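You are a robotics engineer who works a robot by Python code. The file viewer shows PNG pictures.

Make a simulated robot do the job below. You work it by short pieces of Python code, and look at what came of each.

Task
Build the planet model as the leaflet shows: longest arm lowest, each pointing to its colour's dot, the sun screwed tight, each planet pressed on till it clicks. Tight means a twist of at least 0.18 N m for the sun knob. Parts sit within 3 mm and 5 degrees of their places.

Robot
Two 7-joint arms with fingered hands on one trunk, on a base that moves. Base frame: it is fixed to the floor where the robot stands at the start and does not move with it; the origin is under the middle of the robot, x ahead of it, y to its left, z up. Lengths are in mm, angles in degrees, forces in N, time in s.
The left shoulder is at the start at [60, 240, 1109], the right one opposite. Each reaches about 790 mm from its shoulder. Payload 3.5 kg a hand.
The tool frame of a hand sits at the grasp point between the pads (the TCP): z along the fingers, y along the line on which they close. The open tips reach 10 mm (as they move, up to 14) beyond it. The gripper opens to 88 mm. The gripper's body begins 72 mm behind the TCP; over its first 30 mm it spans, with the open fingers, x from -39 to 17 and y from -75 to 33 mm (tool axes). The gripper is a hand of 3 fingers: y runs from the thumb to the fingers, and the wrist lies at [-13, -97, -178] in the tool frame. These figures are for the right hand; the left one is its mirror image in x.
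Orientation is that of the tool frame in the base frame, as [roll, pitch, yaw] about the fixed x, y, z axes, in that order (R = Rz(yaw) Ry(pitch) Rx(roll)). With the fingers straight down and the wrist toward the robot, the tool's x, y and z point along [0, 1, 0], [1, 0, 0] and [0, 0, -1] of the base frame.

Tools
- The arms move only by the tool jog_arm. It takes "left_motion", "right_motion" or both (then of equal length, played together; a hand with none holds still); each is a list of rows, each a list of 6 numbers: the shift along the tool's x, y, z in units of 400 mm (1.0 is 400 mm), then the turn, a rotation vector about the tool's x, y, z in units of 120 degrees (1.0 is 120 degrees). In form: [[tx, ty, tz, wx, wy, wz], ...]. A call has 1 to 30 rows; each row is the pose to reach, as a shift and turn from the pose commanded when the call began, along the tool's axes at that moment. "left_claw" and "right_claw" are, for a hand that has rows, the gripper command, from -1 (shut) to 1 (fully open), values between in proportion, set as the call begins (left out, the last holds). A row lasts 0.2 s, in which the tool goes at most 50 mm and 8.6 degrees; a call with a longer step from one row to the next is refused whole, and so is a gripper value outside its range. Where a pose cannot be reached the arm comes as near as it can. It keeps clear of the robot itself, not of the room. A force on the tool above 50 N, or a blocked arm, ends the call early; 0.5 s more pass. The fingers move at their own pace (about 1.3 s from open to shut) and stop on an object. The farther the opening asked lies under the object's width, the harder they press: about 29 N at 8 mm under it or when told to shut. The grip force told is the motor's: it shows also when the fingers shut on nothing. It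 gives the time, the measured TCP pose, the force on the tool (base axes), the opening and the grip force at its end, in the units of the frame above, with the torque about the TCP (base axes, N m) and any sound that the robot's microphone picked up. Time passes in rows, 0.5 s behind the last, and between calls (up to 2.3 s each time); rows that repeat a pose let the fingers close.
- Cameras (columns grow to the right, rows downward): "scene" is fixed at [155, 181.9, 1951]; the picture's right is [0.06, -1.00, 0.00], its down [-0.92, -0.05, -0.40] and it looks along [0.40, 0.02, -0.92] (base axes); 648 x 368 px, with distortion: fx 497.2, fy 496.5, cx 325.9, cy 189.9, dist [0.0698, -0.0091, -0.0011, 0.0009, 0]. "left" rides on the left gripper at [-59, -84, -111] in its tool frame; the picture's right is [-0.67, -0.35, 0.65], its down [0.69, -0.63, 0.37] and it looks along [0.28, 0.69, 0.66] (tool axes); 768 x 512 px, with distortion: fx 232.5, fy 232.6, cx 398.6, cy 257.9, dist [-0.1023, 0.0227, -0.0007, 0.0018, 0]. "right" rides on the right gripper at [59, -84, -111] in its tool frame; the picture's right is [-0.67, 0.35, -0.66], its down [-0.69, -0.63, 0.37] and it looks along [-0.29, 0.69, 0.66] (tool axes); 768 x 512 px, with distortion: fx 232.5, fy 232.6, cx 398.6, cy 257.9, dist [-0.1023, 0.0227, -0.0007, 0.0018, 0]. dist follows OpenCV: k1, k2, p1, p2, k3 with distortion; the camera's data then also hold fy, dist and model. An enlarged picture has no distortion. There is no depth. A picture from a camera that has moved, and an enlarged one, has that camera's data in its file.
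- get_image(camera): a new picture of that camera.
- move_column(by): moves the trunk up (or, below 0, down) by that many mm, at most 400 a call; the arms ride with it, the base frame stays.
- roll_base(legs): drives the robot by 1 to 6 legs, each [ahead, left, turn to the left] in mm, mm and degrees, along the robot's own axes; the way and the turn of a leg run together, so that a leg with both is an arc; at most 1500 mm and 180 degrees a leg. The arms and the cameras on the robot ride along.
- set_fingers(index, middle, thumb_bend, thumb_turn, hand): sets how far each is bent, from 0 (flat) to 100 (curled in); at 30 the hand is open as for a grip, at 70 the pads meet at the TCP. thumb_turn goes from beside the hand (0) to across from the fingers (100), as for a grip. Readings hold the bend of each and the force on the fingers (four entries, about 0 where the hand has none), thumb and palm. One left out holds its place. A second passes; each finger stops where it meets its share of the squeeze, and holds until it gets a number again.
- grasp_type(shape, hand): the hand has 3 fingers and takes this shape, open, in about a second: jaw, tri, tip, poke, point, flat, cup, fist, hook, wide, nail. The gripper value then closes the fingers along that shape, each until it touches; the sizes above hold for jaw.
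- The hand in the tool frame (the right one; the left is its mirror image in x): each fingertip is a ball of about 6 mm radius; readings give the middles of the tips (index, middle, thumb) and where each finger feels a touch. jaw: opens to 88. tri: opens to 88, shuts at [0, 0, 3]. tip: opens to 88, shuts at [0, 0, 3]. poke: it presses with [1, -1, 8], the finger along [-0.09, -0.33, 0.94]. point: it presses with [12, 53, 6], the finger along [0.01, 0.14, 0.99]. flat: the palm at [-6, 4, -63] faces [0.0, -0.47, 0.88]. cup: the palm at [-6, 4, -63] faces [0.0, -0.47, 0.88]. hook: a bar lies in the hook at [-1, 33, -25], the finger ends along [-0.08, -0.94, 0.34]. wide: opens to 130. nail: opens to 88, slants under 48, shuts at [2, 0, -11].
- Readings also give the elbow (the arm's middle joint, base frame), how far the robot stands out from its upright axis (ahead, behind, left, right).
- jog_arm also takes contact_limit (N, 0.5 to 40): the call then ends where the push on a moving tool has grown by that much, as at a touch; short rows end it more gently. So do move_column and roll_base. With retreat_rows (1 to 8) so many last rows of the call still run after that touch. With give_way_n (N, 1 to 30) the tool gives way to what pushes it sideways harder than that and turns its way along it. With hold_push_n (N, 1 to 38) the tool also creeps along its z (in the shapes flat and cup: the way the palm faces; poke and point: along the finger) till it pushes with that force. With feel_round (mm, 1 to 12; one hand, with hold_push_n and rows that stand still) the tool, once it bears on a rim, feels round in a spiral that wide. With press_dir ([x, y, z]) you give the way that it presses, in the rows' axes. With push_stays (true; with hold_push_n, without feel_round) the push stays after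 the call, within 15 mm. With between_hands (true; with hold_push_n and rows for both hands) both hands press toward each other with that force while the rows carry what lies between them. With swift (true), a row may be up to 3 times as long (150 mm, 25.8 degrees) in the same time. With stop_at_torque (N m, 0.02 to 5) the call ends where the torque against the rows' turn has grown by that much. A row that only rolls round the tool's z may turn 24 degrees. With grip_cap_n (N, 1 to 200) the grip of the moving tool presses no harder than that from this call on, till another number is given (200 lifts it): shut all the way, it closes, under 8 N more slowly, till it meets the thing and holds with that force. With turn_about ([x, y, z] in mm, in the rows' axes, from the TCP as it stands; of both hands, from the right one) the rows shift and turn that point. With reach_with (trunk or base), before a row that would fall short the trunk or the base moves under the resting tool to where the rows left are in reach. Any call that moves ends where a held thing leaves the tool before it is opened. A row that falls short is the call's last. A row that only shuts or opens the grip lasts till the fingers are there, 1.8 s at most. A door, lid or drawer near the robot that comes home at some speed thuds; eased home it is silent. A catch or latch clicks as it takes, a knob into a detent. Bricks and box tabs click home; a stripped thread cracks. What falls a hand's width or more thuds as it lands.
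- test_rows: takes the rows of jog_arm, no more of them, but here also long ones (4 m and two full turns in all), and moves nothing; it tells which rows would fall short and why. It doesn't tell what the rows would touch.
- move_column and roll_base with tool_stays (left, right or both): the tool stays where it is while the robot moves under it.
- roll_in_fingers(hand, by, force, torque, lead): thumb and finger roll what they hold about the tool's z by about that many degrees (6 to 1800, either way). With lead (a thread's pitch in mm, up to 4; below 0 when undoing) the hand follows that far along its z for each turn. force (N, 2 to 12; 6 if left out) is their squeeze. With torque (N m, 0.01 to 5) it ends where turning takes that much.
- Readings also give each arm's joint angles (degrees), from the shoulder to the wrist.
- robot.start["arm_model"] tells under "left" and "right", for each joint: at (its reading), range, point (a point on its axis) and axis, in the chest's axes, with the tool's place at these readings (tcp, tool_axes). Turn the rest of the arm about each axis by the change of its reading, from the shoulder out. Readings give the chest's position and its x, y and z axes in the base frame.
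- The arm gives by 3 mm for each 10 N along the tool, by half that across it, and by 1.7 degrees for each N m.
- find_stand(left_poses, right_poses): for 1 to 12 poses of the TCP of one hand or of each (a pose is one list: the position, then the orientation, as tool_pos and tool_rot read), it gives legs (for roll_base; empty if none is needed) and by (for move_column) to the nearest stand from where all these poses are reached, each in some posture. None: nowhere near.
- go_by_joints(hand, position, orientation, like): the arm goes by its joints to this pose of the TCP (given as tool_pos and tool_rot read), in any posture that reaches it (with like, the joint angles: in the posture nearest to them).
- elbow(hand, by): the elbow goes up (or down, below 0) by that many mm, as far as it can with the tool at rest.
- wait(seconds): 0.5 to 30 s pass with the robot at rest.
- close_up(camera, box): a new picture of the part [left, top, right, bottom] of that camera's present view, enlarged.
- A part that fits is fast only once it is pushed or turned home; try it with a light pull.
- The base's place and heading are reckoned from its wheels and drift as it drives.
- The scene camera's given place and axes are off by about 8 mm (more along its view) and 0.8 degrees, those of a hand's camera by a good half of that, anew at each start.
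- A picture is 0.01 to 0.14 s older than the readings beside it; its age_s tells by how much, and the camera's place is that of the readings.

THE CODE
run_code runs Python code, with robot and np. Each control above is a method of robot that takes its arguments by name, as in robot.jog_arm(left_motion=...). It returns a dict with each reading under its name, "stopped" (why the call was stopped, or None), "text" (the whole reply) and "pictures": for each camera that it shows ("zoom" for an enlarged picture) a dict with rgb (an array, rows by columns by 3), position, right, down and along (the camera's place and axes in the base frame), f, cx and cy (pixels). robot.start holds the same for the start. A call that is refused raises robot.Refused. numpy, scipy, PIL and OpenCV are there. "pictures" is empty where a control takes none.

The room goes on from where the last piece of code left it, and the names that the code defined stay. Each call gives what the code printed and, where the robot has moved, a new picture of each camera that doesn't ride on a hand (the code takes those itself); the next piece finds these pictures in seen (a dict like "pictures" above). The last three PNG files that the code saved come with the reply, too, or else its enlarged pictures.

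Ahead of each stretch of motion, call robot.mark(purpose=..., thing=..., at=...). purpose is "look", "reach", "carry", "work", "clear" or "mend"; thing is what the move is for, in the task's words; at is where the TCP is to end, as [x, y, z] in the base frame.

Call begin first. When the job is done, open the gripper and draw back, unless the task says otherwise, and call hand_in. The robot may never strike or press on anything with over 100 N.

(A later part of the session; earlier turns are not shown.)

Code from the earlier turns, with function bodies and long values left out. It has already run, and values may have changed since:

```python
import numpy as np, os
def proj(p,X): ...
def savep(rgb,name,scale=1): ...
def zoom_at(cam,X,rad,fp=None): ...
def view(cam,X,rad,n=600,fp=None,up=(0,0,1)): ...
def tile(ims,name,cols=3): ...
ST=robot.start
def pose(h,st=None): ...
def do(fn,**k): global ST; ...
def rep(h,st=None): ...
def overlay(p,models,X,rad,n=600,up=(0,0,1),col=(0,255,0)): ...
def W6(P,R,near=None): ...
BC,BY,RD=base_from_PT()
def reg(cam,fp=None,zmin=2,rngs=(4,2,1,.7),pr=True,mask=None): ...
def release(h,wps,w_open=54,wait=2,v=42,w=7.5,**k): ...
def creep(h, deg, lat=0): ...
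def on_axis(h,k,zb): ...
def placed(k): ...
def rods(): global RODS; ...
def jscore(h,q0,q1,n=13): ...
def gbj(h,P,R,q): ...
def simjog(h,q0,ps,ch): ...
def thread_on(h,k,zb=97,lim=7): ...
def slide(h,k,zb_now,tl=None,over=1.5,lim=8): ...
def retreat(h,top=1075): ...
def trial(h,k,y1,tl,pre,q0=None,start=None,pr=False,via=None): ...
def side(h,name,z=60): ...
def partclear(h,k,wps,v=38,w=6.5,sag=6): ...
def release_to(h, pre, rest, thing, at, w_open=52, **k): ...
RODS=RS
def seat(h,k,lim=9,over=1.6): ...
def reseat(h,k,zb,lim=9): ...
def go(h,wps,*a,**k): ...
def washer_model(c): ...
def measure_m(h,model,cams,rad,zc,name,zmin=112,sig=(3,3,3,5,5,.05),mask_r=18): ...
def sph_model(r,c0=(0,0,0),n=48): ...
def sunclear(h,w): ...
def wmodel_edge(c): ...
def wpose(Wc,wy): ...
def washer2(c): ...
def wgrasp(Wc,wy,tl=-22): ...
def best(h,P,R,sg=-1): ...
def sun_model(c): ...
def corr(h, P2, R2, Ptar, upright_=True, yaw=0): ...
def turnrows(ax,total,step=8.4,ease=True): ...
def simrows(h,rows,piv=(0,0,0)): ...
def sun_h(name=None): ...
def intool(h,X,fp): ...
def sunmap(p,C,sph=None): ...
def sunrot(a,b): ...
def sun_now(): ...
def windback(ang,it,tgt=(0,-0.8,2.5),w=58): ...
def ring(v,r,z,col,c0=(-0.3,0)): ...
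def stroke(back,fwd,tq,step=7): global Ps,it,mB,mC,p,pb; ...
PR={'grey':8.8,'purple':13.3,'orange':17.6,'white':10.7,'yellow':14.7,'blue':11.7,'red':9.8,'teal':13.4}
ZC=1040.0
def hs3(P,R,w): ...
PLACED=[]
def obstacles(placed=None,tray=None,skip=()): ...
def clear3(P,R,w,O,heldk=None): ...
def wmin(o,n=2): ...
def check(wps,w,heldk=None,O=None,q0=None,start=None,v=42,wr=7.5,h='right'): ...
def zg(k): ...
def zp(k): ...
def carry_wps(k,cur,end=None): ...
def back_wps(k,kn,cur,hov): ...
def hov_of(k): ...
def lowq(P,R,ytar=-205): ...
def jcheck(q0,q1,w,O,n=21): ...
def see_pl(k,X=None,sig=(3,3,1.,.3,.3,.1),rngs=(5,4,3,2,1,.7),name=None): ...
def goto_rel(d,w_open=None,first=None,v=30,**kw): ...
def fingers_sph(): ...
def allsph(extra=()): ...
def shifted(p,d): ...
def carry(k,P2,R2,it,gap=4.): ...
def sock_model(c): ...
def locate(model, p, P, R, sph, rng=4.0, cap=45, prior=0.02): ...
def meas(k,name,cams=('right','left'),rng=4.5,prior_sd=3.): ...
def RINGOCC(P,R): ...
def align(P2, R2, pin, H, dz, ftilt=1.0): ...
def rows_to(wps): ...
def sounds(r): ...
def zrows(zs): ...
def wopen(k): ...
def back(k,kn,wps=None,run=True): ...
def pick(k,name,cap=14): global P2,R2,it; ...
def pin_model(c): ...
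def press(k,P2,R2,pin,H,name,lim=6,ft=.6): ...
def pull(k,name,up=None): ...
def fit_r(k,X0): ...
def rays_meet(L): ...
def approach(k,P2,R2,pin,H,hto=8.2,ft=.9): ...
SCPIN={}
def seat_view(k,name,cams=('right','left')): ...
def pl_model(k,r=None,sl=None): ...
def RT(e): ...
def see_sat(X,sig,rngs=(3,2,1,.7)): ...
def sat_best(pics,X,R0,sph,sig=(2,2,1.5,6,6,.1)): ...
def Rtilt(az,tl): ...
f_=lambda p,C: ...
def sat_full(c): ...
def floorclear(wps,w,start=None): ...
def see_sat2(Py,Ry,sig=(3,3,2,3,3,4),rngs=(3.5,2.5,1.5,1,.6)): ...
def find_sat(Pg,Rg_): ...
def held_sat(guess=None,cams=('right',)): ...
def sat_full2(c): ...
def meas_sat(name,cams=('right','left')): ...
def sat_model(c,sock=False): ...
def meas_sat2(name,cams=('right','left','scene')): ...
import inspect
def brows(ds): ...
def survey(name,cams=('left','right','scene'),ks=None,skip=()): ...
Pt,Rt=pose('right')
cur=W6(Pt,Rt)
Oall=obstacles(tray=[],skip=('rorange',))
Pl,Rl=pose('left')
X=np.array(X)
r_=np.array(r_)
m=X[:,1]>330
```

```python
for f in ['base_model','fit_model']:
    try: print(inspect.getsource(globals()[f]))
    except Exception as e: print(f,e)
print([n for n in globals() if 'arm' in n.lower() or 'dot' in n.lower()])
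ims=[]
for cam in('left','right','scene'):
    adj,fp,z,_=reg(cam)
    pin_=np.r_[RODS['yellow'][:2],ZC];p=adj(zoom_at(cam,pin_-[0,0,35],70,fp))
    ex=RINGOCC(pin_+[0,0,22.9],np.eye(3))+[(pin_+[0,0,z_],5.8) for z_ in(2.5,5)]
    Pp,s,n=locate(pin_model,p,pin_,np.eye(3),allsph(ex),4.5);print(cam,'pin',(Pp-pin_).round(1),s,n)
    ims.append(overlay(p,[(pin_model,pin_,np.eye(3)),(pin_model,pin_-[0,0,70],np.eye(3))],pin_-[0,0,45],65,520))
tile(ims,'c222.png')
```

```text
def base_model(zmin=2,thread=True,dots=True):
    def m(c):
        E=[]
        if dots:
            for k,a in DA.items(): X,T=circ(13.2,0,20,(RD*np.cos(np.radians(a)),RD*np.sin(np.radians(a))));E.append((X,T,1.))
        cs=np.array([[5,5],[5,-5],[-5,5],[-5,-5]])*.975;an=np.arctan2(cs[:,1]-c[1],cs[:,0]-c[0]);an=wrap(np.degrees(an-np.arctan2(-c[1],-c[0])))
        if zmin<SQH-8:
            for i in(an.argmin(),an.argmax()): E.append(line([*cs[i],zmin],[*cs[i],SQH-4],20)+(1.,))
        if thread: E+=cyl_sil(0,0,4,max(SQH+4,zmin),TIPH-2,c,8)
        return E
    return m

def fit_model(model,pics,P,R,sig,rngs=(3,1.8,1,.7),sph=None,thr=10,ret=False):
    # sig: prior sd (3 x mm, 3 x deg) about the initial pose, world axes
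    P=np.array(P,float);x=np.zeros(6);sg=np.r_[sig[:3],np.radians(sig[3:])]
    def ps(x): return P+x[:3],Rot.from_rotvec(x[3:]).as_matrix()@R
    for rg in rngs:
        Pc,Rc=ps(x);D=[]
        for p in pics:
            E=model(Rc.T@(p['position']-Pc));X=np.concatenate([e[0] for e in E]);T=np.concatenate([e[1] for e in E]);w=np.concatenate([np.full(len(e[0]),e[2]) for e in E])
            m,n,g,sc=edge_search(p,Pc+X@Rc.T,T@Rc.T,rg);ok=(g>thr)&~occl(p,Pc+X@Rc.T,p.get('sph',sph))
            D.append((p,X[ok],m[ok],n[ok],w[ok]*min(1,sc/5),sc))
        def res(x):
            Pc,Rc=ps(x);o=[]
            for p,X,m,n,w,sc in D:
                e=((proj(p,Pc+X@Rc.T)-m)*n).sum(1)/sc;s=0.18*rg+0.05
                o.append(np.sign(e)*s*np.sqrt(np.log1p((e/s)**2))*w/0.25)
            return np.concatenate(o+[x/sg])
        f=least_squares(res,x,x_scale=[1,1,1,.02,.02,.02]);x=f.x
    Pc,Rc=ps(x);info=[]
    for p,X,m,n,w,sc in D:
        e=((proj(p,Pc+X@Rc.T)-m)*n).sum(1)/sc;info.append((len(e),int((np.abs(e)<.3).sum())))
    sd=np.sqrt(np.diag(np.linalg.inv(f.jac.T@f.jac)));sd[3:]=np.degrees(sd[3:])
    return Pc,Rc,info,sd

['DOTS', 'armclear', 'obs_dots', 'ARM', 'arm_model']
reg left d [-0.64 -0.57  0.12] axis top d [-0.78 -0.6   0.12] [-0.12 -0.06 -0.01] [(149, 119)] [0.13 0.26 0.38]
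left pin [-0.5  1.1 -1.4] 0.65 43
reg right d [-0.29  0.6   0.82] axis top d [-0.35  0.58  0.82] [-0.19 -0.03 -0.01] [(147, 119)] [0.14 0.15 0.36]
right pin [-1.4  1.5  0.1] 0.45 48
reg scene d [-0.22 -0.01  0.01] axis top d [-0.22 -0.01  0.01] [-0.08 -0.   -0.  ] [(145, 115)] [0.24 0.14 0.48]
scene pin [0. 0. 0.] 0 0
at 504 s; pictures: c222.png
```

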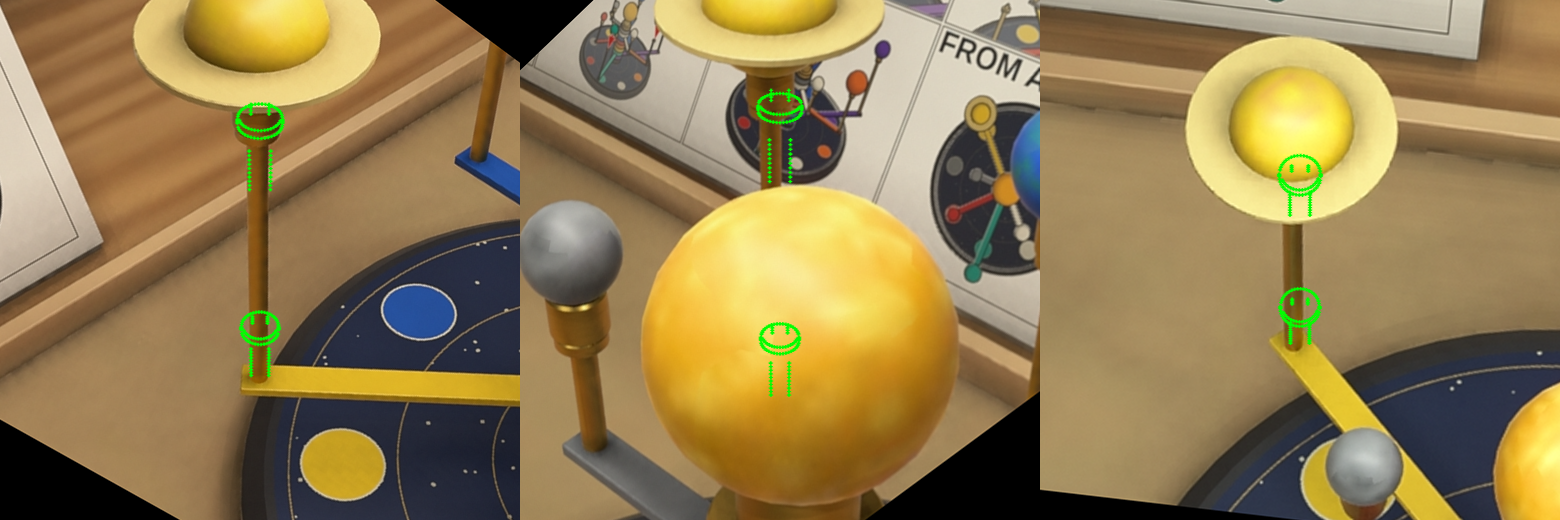

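```python
robot.mark(purpose='clear',thing='orange planet',at=[575.,-20.,1100.])
r=do('jog_arm',right_motion=brows([[-1.1,-0.8,-1.9]]));rep('right')
Pt,Rt=pose('right');cur=W6(Pt,Rt)
wps=[cur+[0,0,38,0,0,0],np.r_[574,75,1116,28,0,0],np.array([575,-20,1100,20,0,0.])]
q,ep,d=check(wps,72,None,Oall);print(d);assert d['arm']>25
r=release('right',wps,w_open=72,wait=2);rep('right');print(sounds(r))
RES=survey('c223.png')
```

```text
right t 504.8 pos [577.2, 101.9, 1073.3] rot [179.1, -0.4, 119.9] F [0.4, 0.2, 0.0] T [-0.01, 0.0, -0.02] w 28.3 gf 14.5 ff [6.6, 6.3, 0.0, 0.1, 12.2, 0.0]
   tips [[7.2, 19.5, 3.0], [-7.8, 19.9, 2.6], [-0.2, -22.5, 2.8]] q [53.6, 21.6, -21.1, 107.2, 81.0, -124.5, 64.5] elbow [364.6, -130.9, 1062.5] chest [63.2, 162.6, 1219.9]
   extra {'right_touch': [[6.6, 17.0, 4.1], [-6.2, 17.1, 4.0], [0.7, -17.9, 3.7]], "right joints allow a turn about the tool's z of": [40.0, -110.0]}
{'n': 6, 'arm': 34, 'jm': 31, 'hand': 61, 'J6': 124, 'body': 279, 'obs': [('porange', 16), ('ppurple', 38), ('sun', 54)], 'E': [345, -209, 1075], 'q': [50, 35, -11, 112, 93, -132, 70]}
right t 508.4 pos [576.1, -20.4, 1098.2] rot [-179.8, 0.1, 110.2] F [0.1, 0.1, 1.0] T [0.01, 0.0, -0.01] w 72.4 gf 0.1 ff [0.0, 0.1, 0.1, 0.0, 0.0, 0.0]
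   tips [[7.6, 42.3, 3.4], [-6.6, 41.0, 2.0], [-0.3, -42.8, 3.7]] q [49.4, 35.9, -10.9, 112.3, 93.6, -131.4, 69.7] elbow [341.5, -209.3, 1075.5] chest [64.2, 164.6, 1220.5]
   extra {"right joints allow a turn about the tool's z of": [70.0, -100.0]}
[]
reg left d [-0.71 -0.62 -0.06] axis top d [-0.83 -0.65 -0.06] [-0.12 -0.05 -0.01] [(151, 114)] [0.13 0.26 0.39]
reg right d [ 1.04  0.97 -0.55] axis top d [ 0.98  0.99 -0.55] [ 0.05 -0.02  0.01] [(144, 98)] [0.14 0.33 0.5 ]
reg scene d [-0.23  0.   -0.01] axis top d [-0.23 -0.   -0.01] [-0.08 -0.   -0.  ] [(153, 120)] [0.24 0.13 0.48]
red off [ 0.  -1.8  0.3] |d| 1.8 radial -1.2 tang 1.3 [0.0, 0.0] | left[ 0.  -1.   1.1] 0.95 scene[ 0.2 -1.8 -0.1] 0.95
blue off [-1.3 -1.1  0.9] |d| 1.9 radial -1.3 tang -1.1 [0.2, 0.3, 0.3] | left[-1.1 -1.2  0.6] 0.98 right[-0.   0.2  0.2] 0.95 scene[-0.8 -1.4 -0.5] 0.96
white off [-0.1  0.6  0.7] |d| 0.9 radial -0.4 tang -0.5 [0.2, 0.3, 0.3] | left[-0.1 -0.1  0.1] 0.94 right[0.1 0.8 0.9] 0.99 scene[0.1 0.3 0. ] 1.00
grey off [ 0.  -1.5  0.7] |d| 1.6 radial -1.5 tang 0.0 [0.3, 0.4, 0.4] | left[-0.3 -0.8  0.8] 0.97 right[ 0.7 -0.1  0.3] 0.98 scene[ 0.2 -1.7 -0. ] 0.93
purple off [-0.3  0.   1.4] |d| 1.4 radial -0.2 tang -0.2 [0.2, 0.3, 0.3] | left[ 0.1 -0.4  1. ] 0.89 right[0.6 0.5 1.1] 0.97 scene[ 0.2 -0.3  0.1] 0.95
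yellow off [-1.3  0.7  1.4] |d| 2.1 radial -0.4 tang 1.5 [0.3, 0.2, 0.4] | left[ 0.1 -0.2  0.3] 0.90 right[-0.9  1.3  1.3] 0.88 scene[-0.7  0.6 -0.3] 0.69
orange off [-0.2  0.2  0.9] |d| 0.9 radial -0.2 tang -0.1 [0.2, 0.4, 0.3] | left[-0.1 -0.2  0.5] 0.81 right[0.3 0.7 0.7] 0.92 scene[ 0.1 -0.1  0.1] 0.80
sun off [-0.2 -0.3  0.2] |d| 0.4 radial 0.0 tang 0.0 [0.2, 0.4, 0.3] | left[-0.2 -0.1  0.1] 0.90 right[0.1 0.2 0.3] 0.92 scene[-0.3 -0.5 -0.1] 0.98
teal one view | scene[ 0.7 -0.   0.2] 0.87
at 508 s; pictures: scene, c223.png
```

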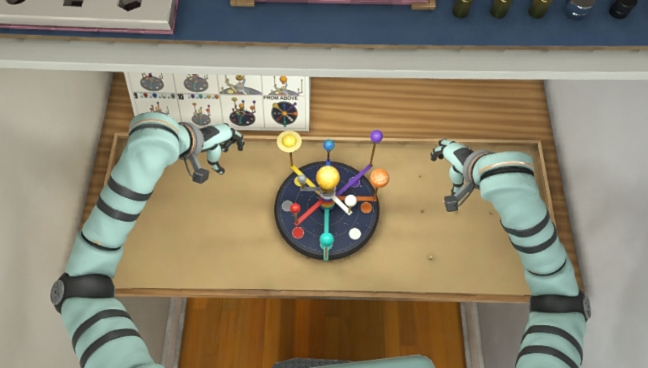

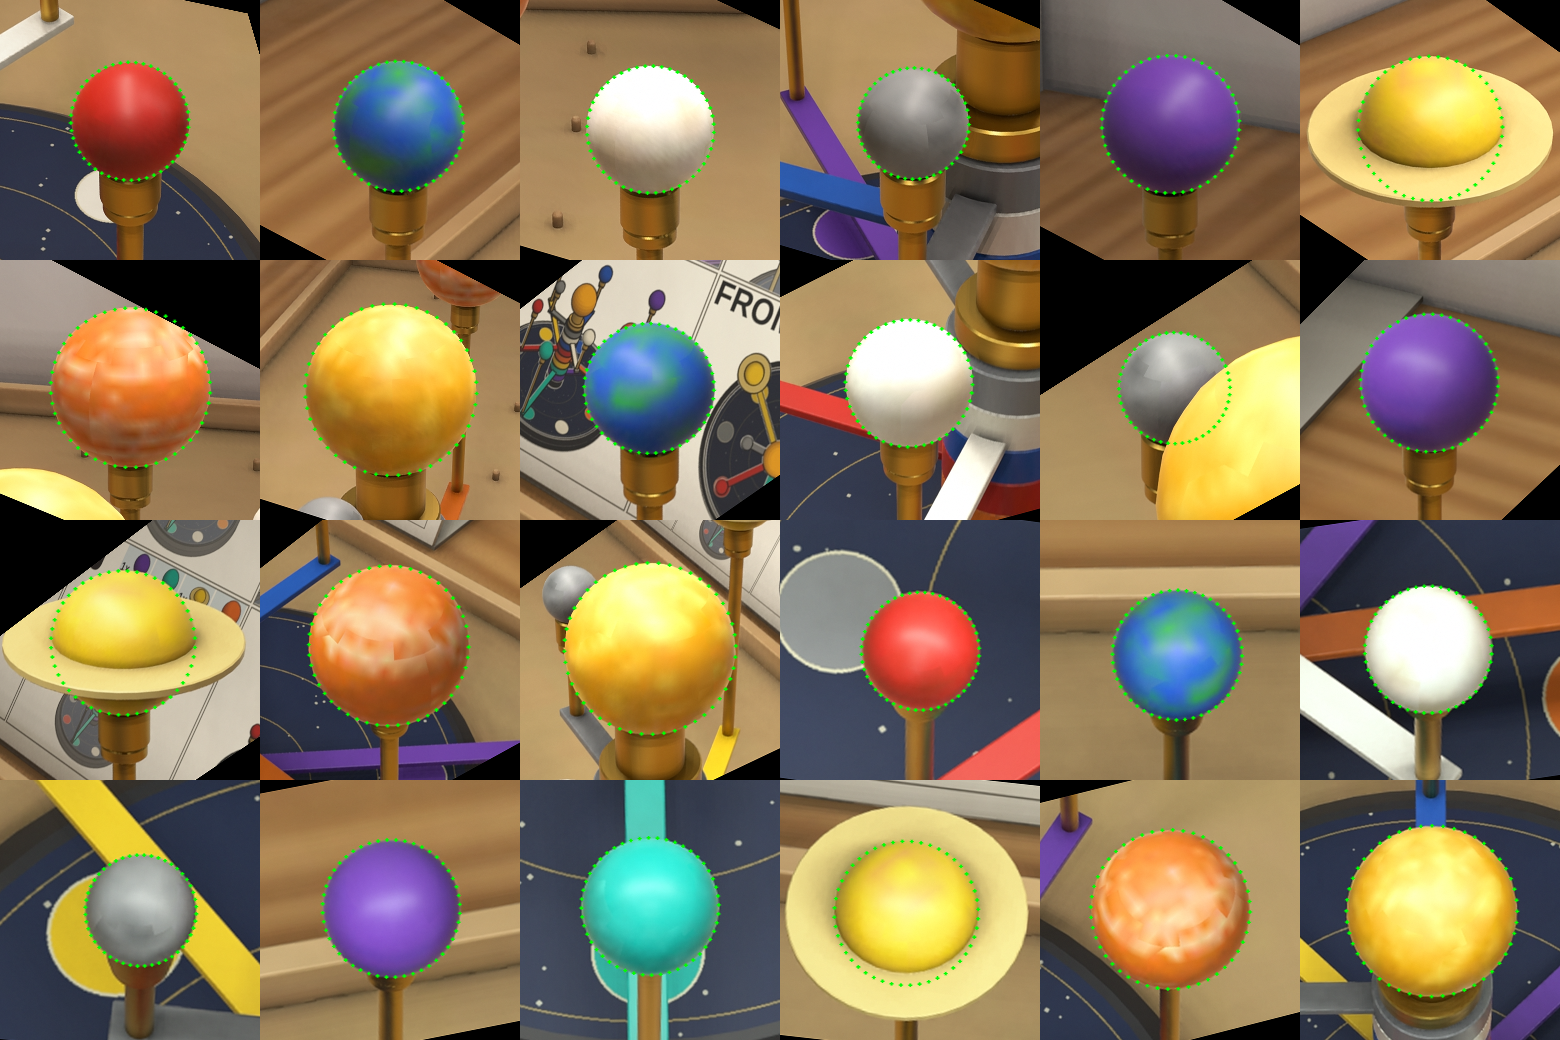

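```python
a=robot.close_up(camera='scene',box=[240,95,420,270])['pictures']['zoom']['rgb']
b=robot.close_up(camera='scene',box=[380,130,580,300])['pictures']['zoom']['rgb']
c=robot.close_up(camera='scene',box=[100,130,300,300])['pictures']['zoom']['rgb']
from PIL import Image
rs=lambda x:np.asarray(Image.fromarray(np.asarray(x)).resize((620,620)))
ims=[rs(a),np.asarray(view('left',BC+[0,0,95],150,620)),np.asarray(view('right',BC+[0,0,95],150,620)),rs(b),rs(c),np.asarray(view('left',np.r_[BC[:2],985],75,620))]
Image.fromarray(np.vstack([np.hstack(ims[:3]),np.hstack(ims[3:])]).astype(np.uint8)).save('c224.png')
Pl,Rl=pose('left');tips=Pl+np.array(ST['left_fingertips'])@Rl.T
print(tips.round(),{n:(np.linalg.norm(tips-C,axis=1)-6-rr).min().round() for n,(C,rr,_) in Oall.items() if n in('pyellow','pred','pgrey')})
print(ST['left_finger forces'],ST['right_finger forces'],ST['left_gripper_width'],ST['right_gripper_width'])
```

```text
Traceback (most recent call last):
  File "code258", line 7, in <module>
    Image.fromarray(np.vstack([np.hstack(ims[:3]),np.hstack(ims[3:])]).astype(np.uint8)).save('c224.png')
                               ~~~~~~~~~^^^^^^^^^
ValueError: all the input arrays must have same number of dimensions, but the array at index 0 has 3 dimension(s) and the array at index 1 has 1 dimension(s)
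at 508 s; pictures: 1585_zoom.png, 1587_zoom.png, 1589_zoom.png
```

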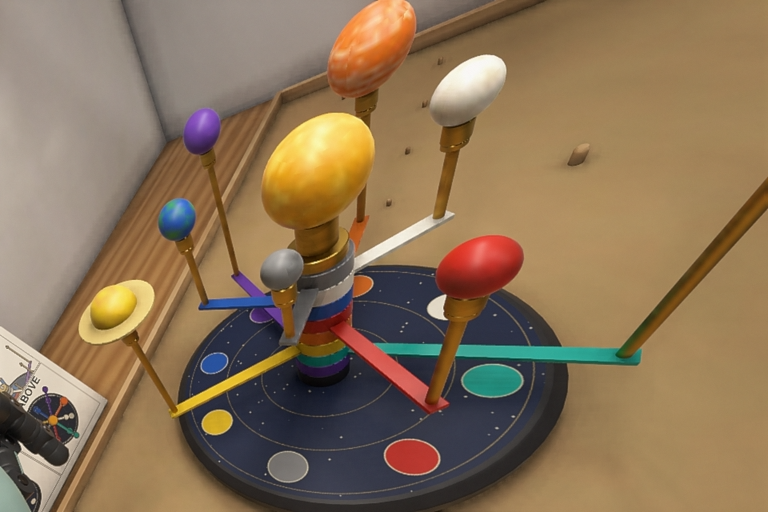

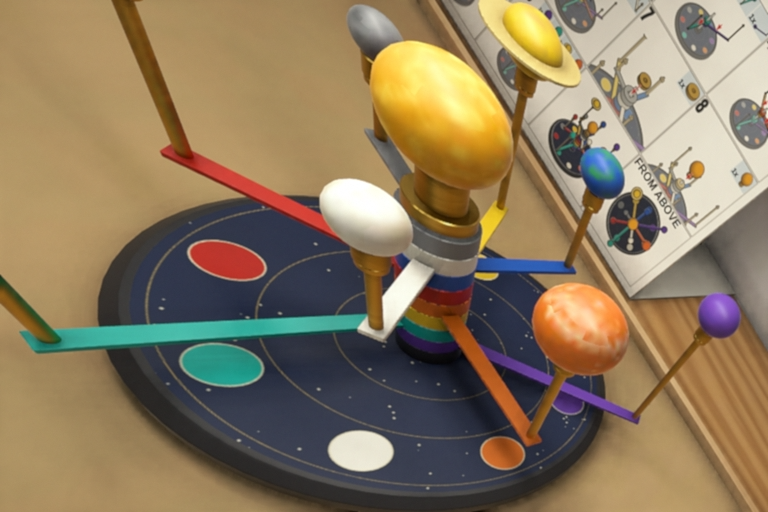

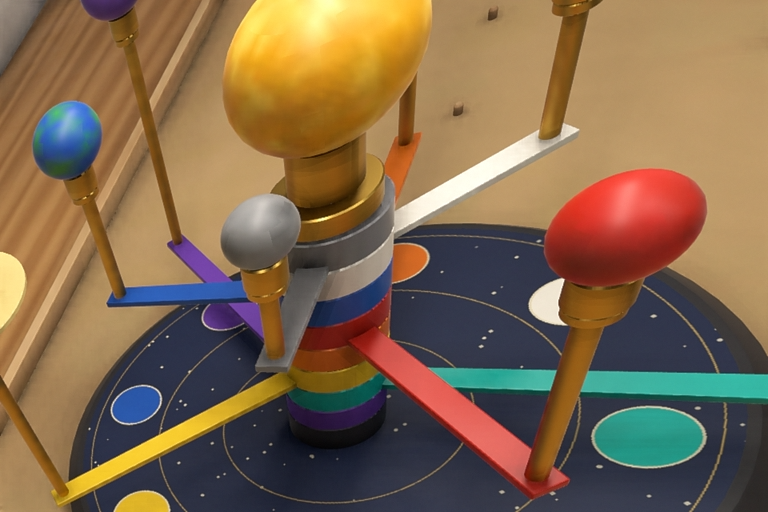

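```python
Image.fromarray(np.hstack([rs(a),rs(b),rs(c)]).astype(np.uint8)).save('c224.png')
z=robot.close_up(camera='scene',box=[215,90,315,135])['pictures']['zoom']['rgb'];savep(z,'c225.png')
Pl,Rl=pose('left');tips=Pl+np.array(ST['left_fingertips'])@Rl.T
print(tips.round(),{n:(np.linalg.norm(tips-C,axis=1)-6-rr).min().round() for n,(C,rr,_) in Oall.items() if n in('pyellow','pred','pgrey')})
print(ST['left_finger forces'],ST['right_finger forces'],ST['left_gripper_width'],ST['right_gripper_width'])
```

```text
[[ 626.  383. 1069.]
 [ 604.  413. 1110.]
 [ 573.  414. 1070.]] {'pred': np.float64(147.0), 'pgrey': np.float64(123.0), 'pyellow': np.float64(69.0)}
[0.0, 0.0, 0.0, 0.1, 0.0, 0.1] [0.0, 0.1, 0.1, 0.0, 0.0, 0.0] 48.5 72.4
at 508 s; pictures: c224.png, c225.png
```

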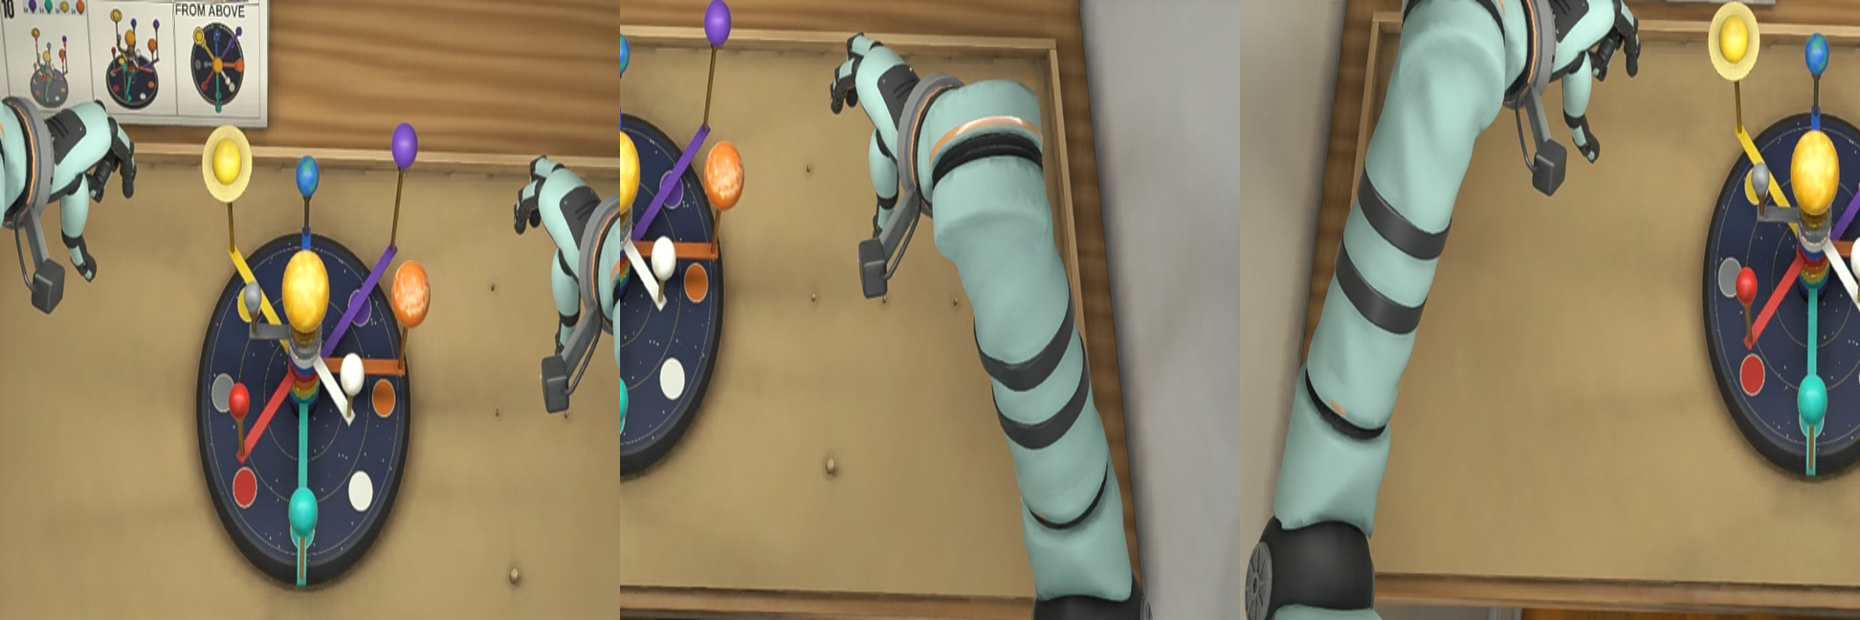

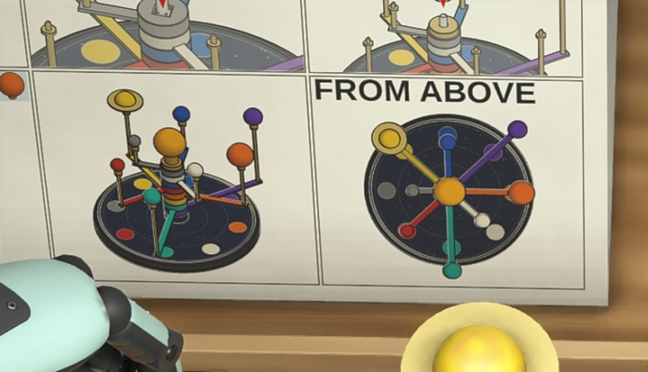

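Request:
hand_in()

```text
Handed in.
```

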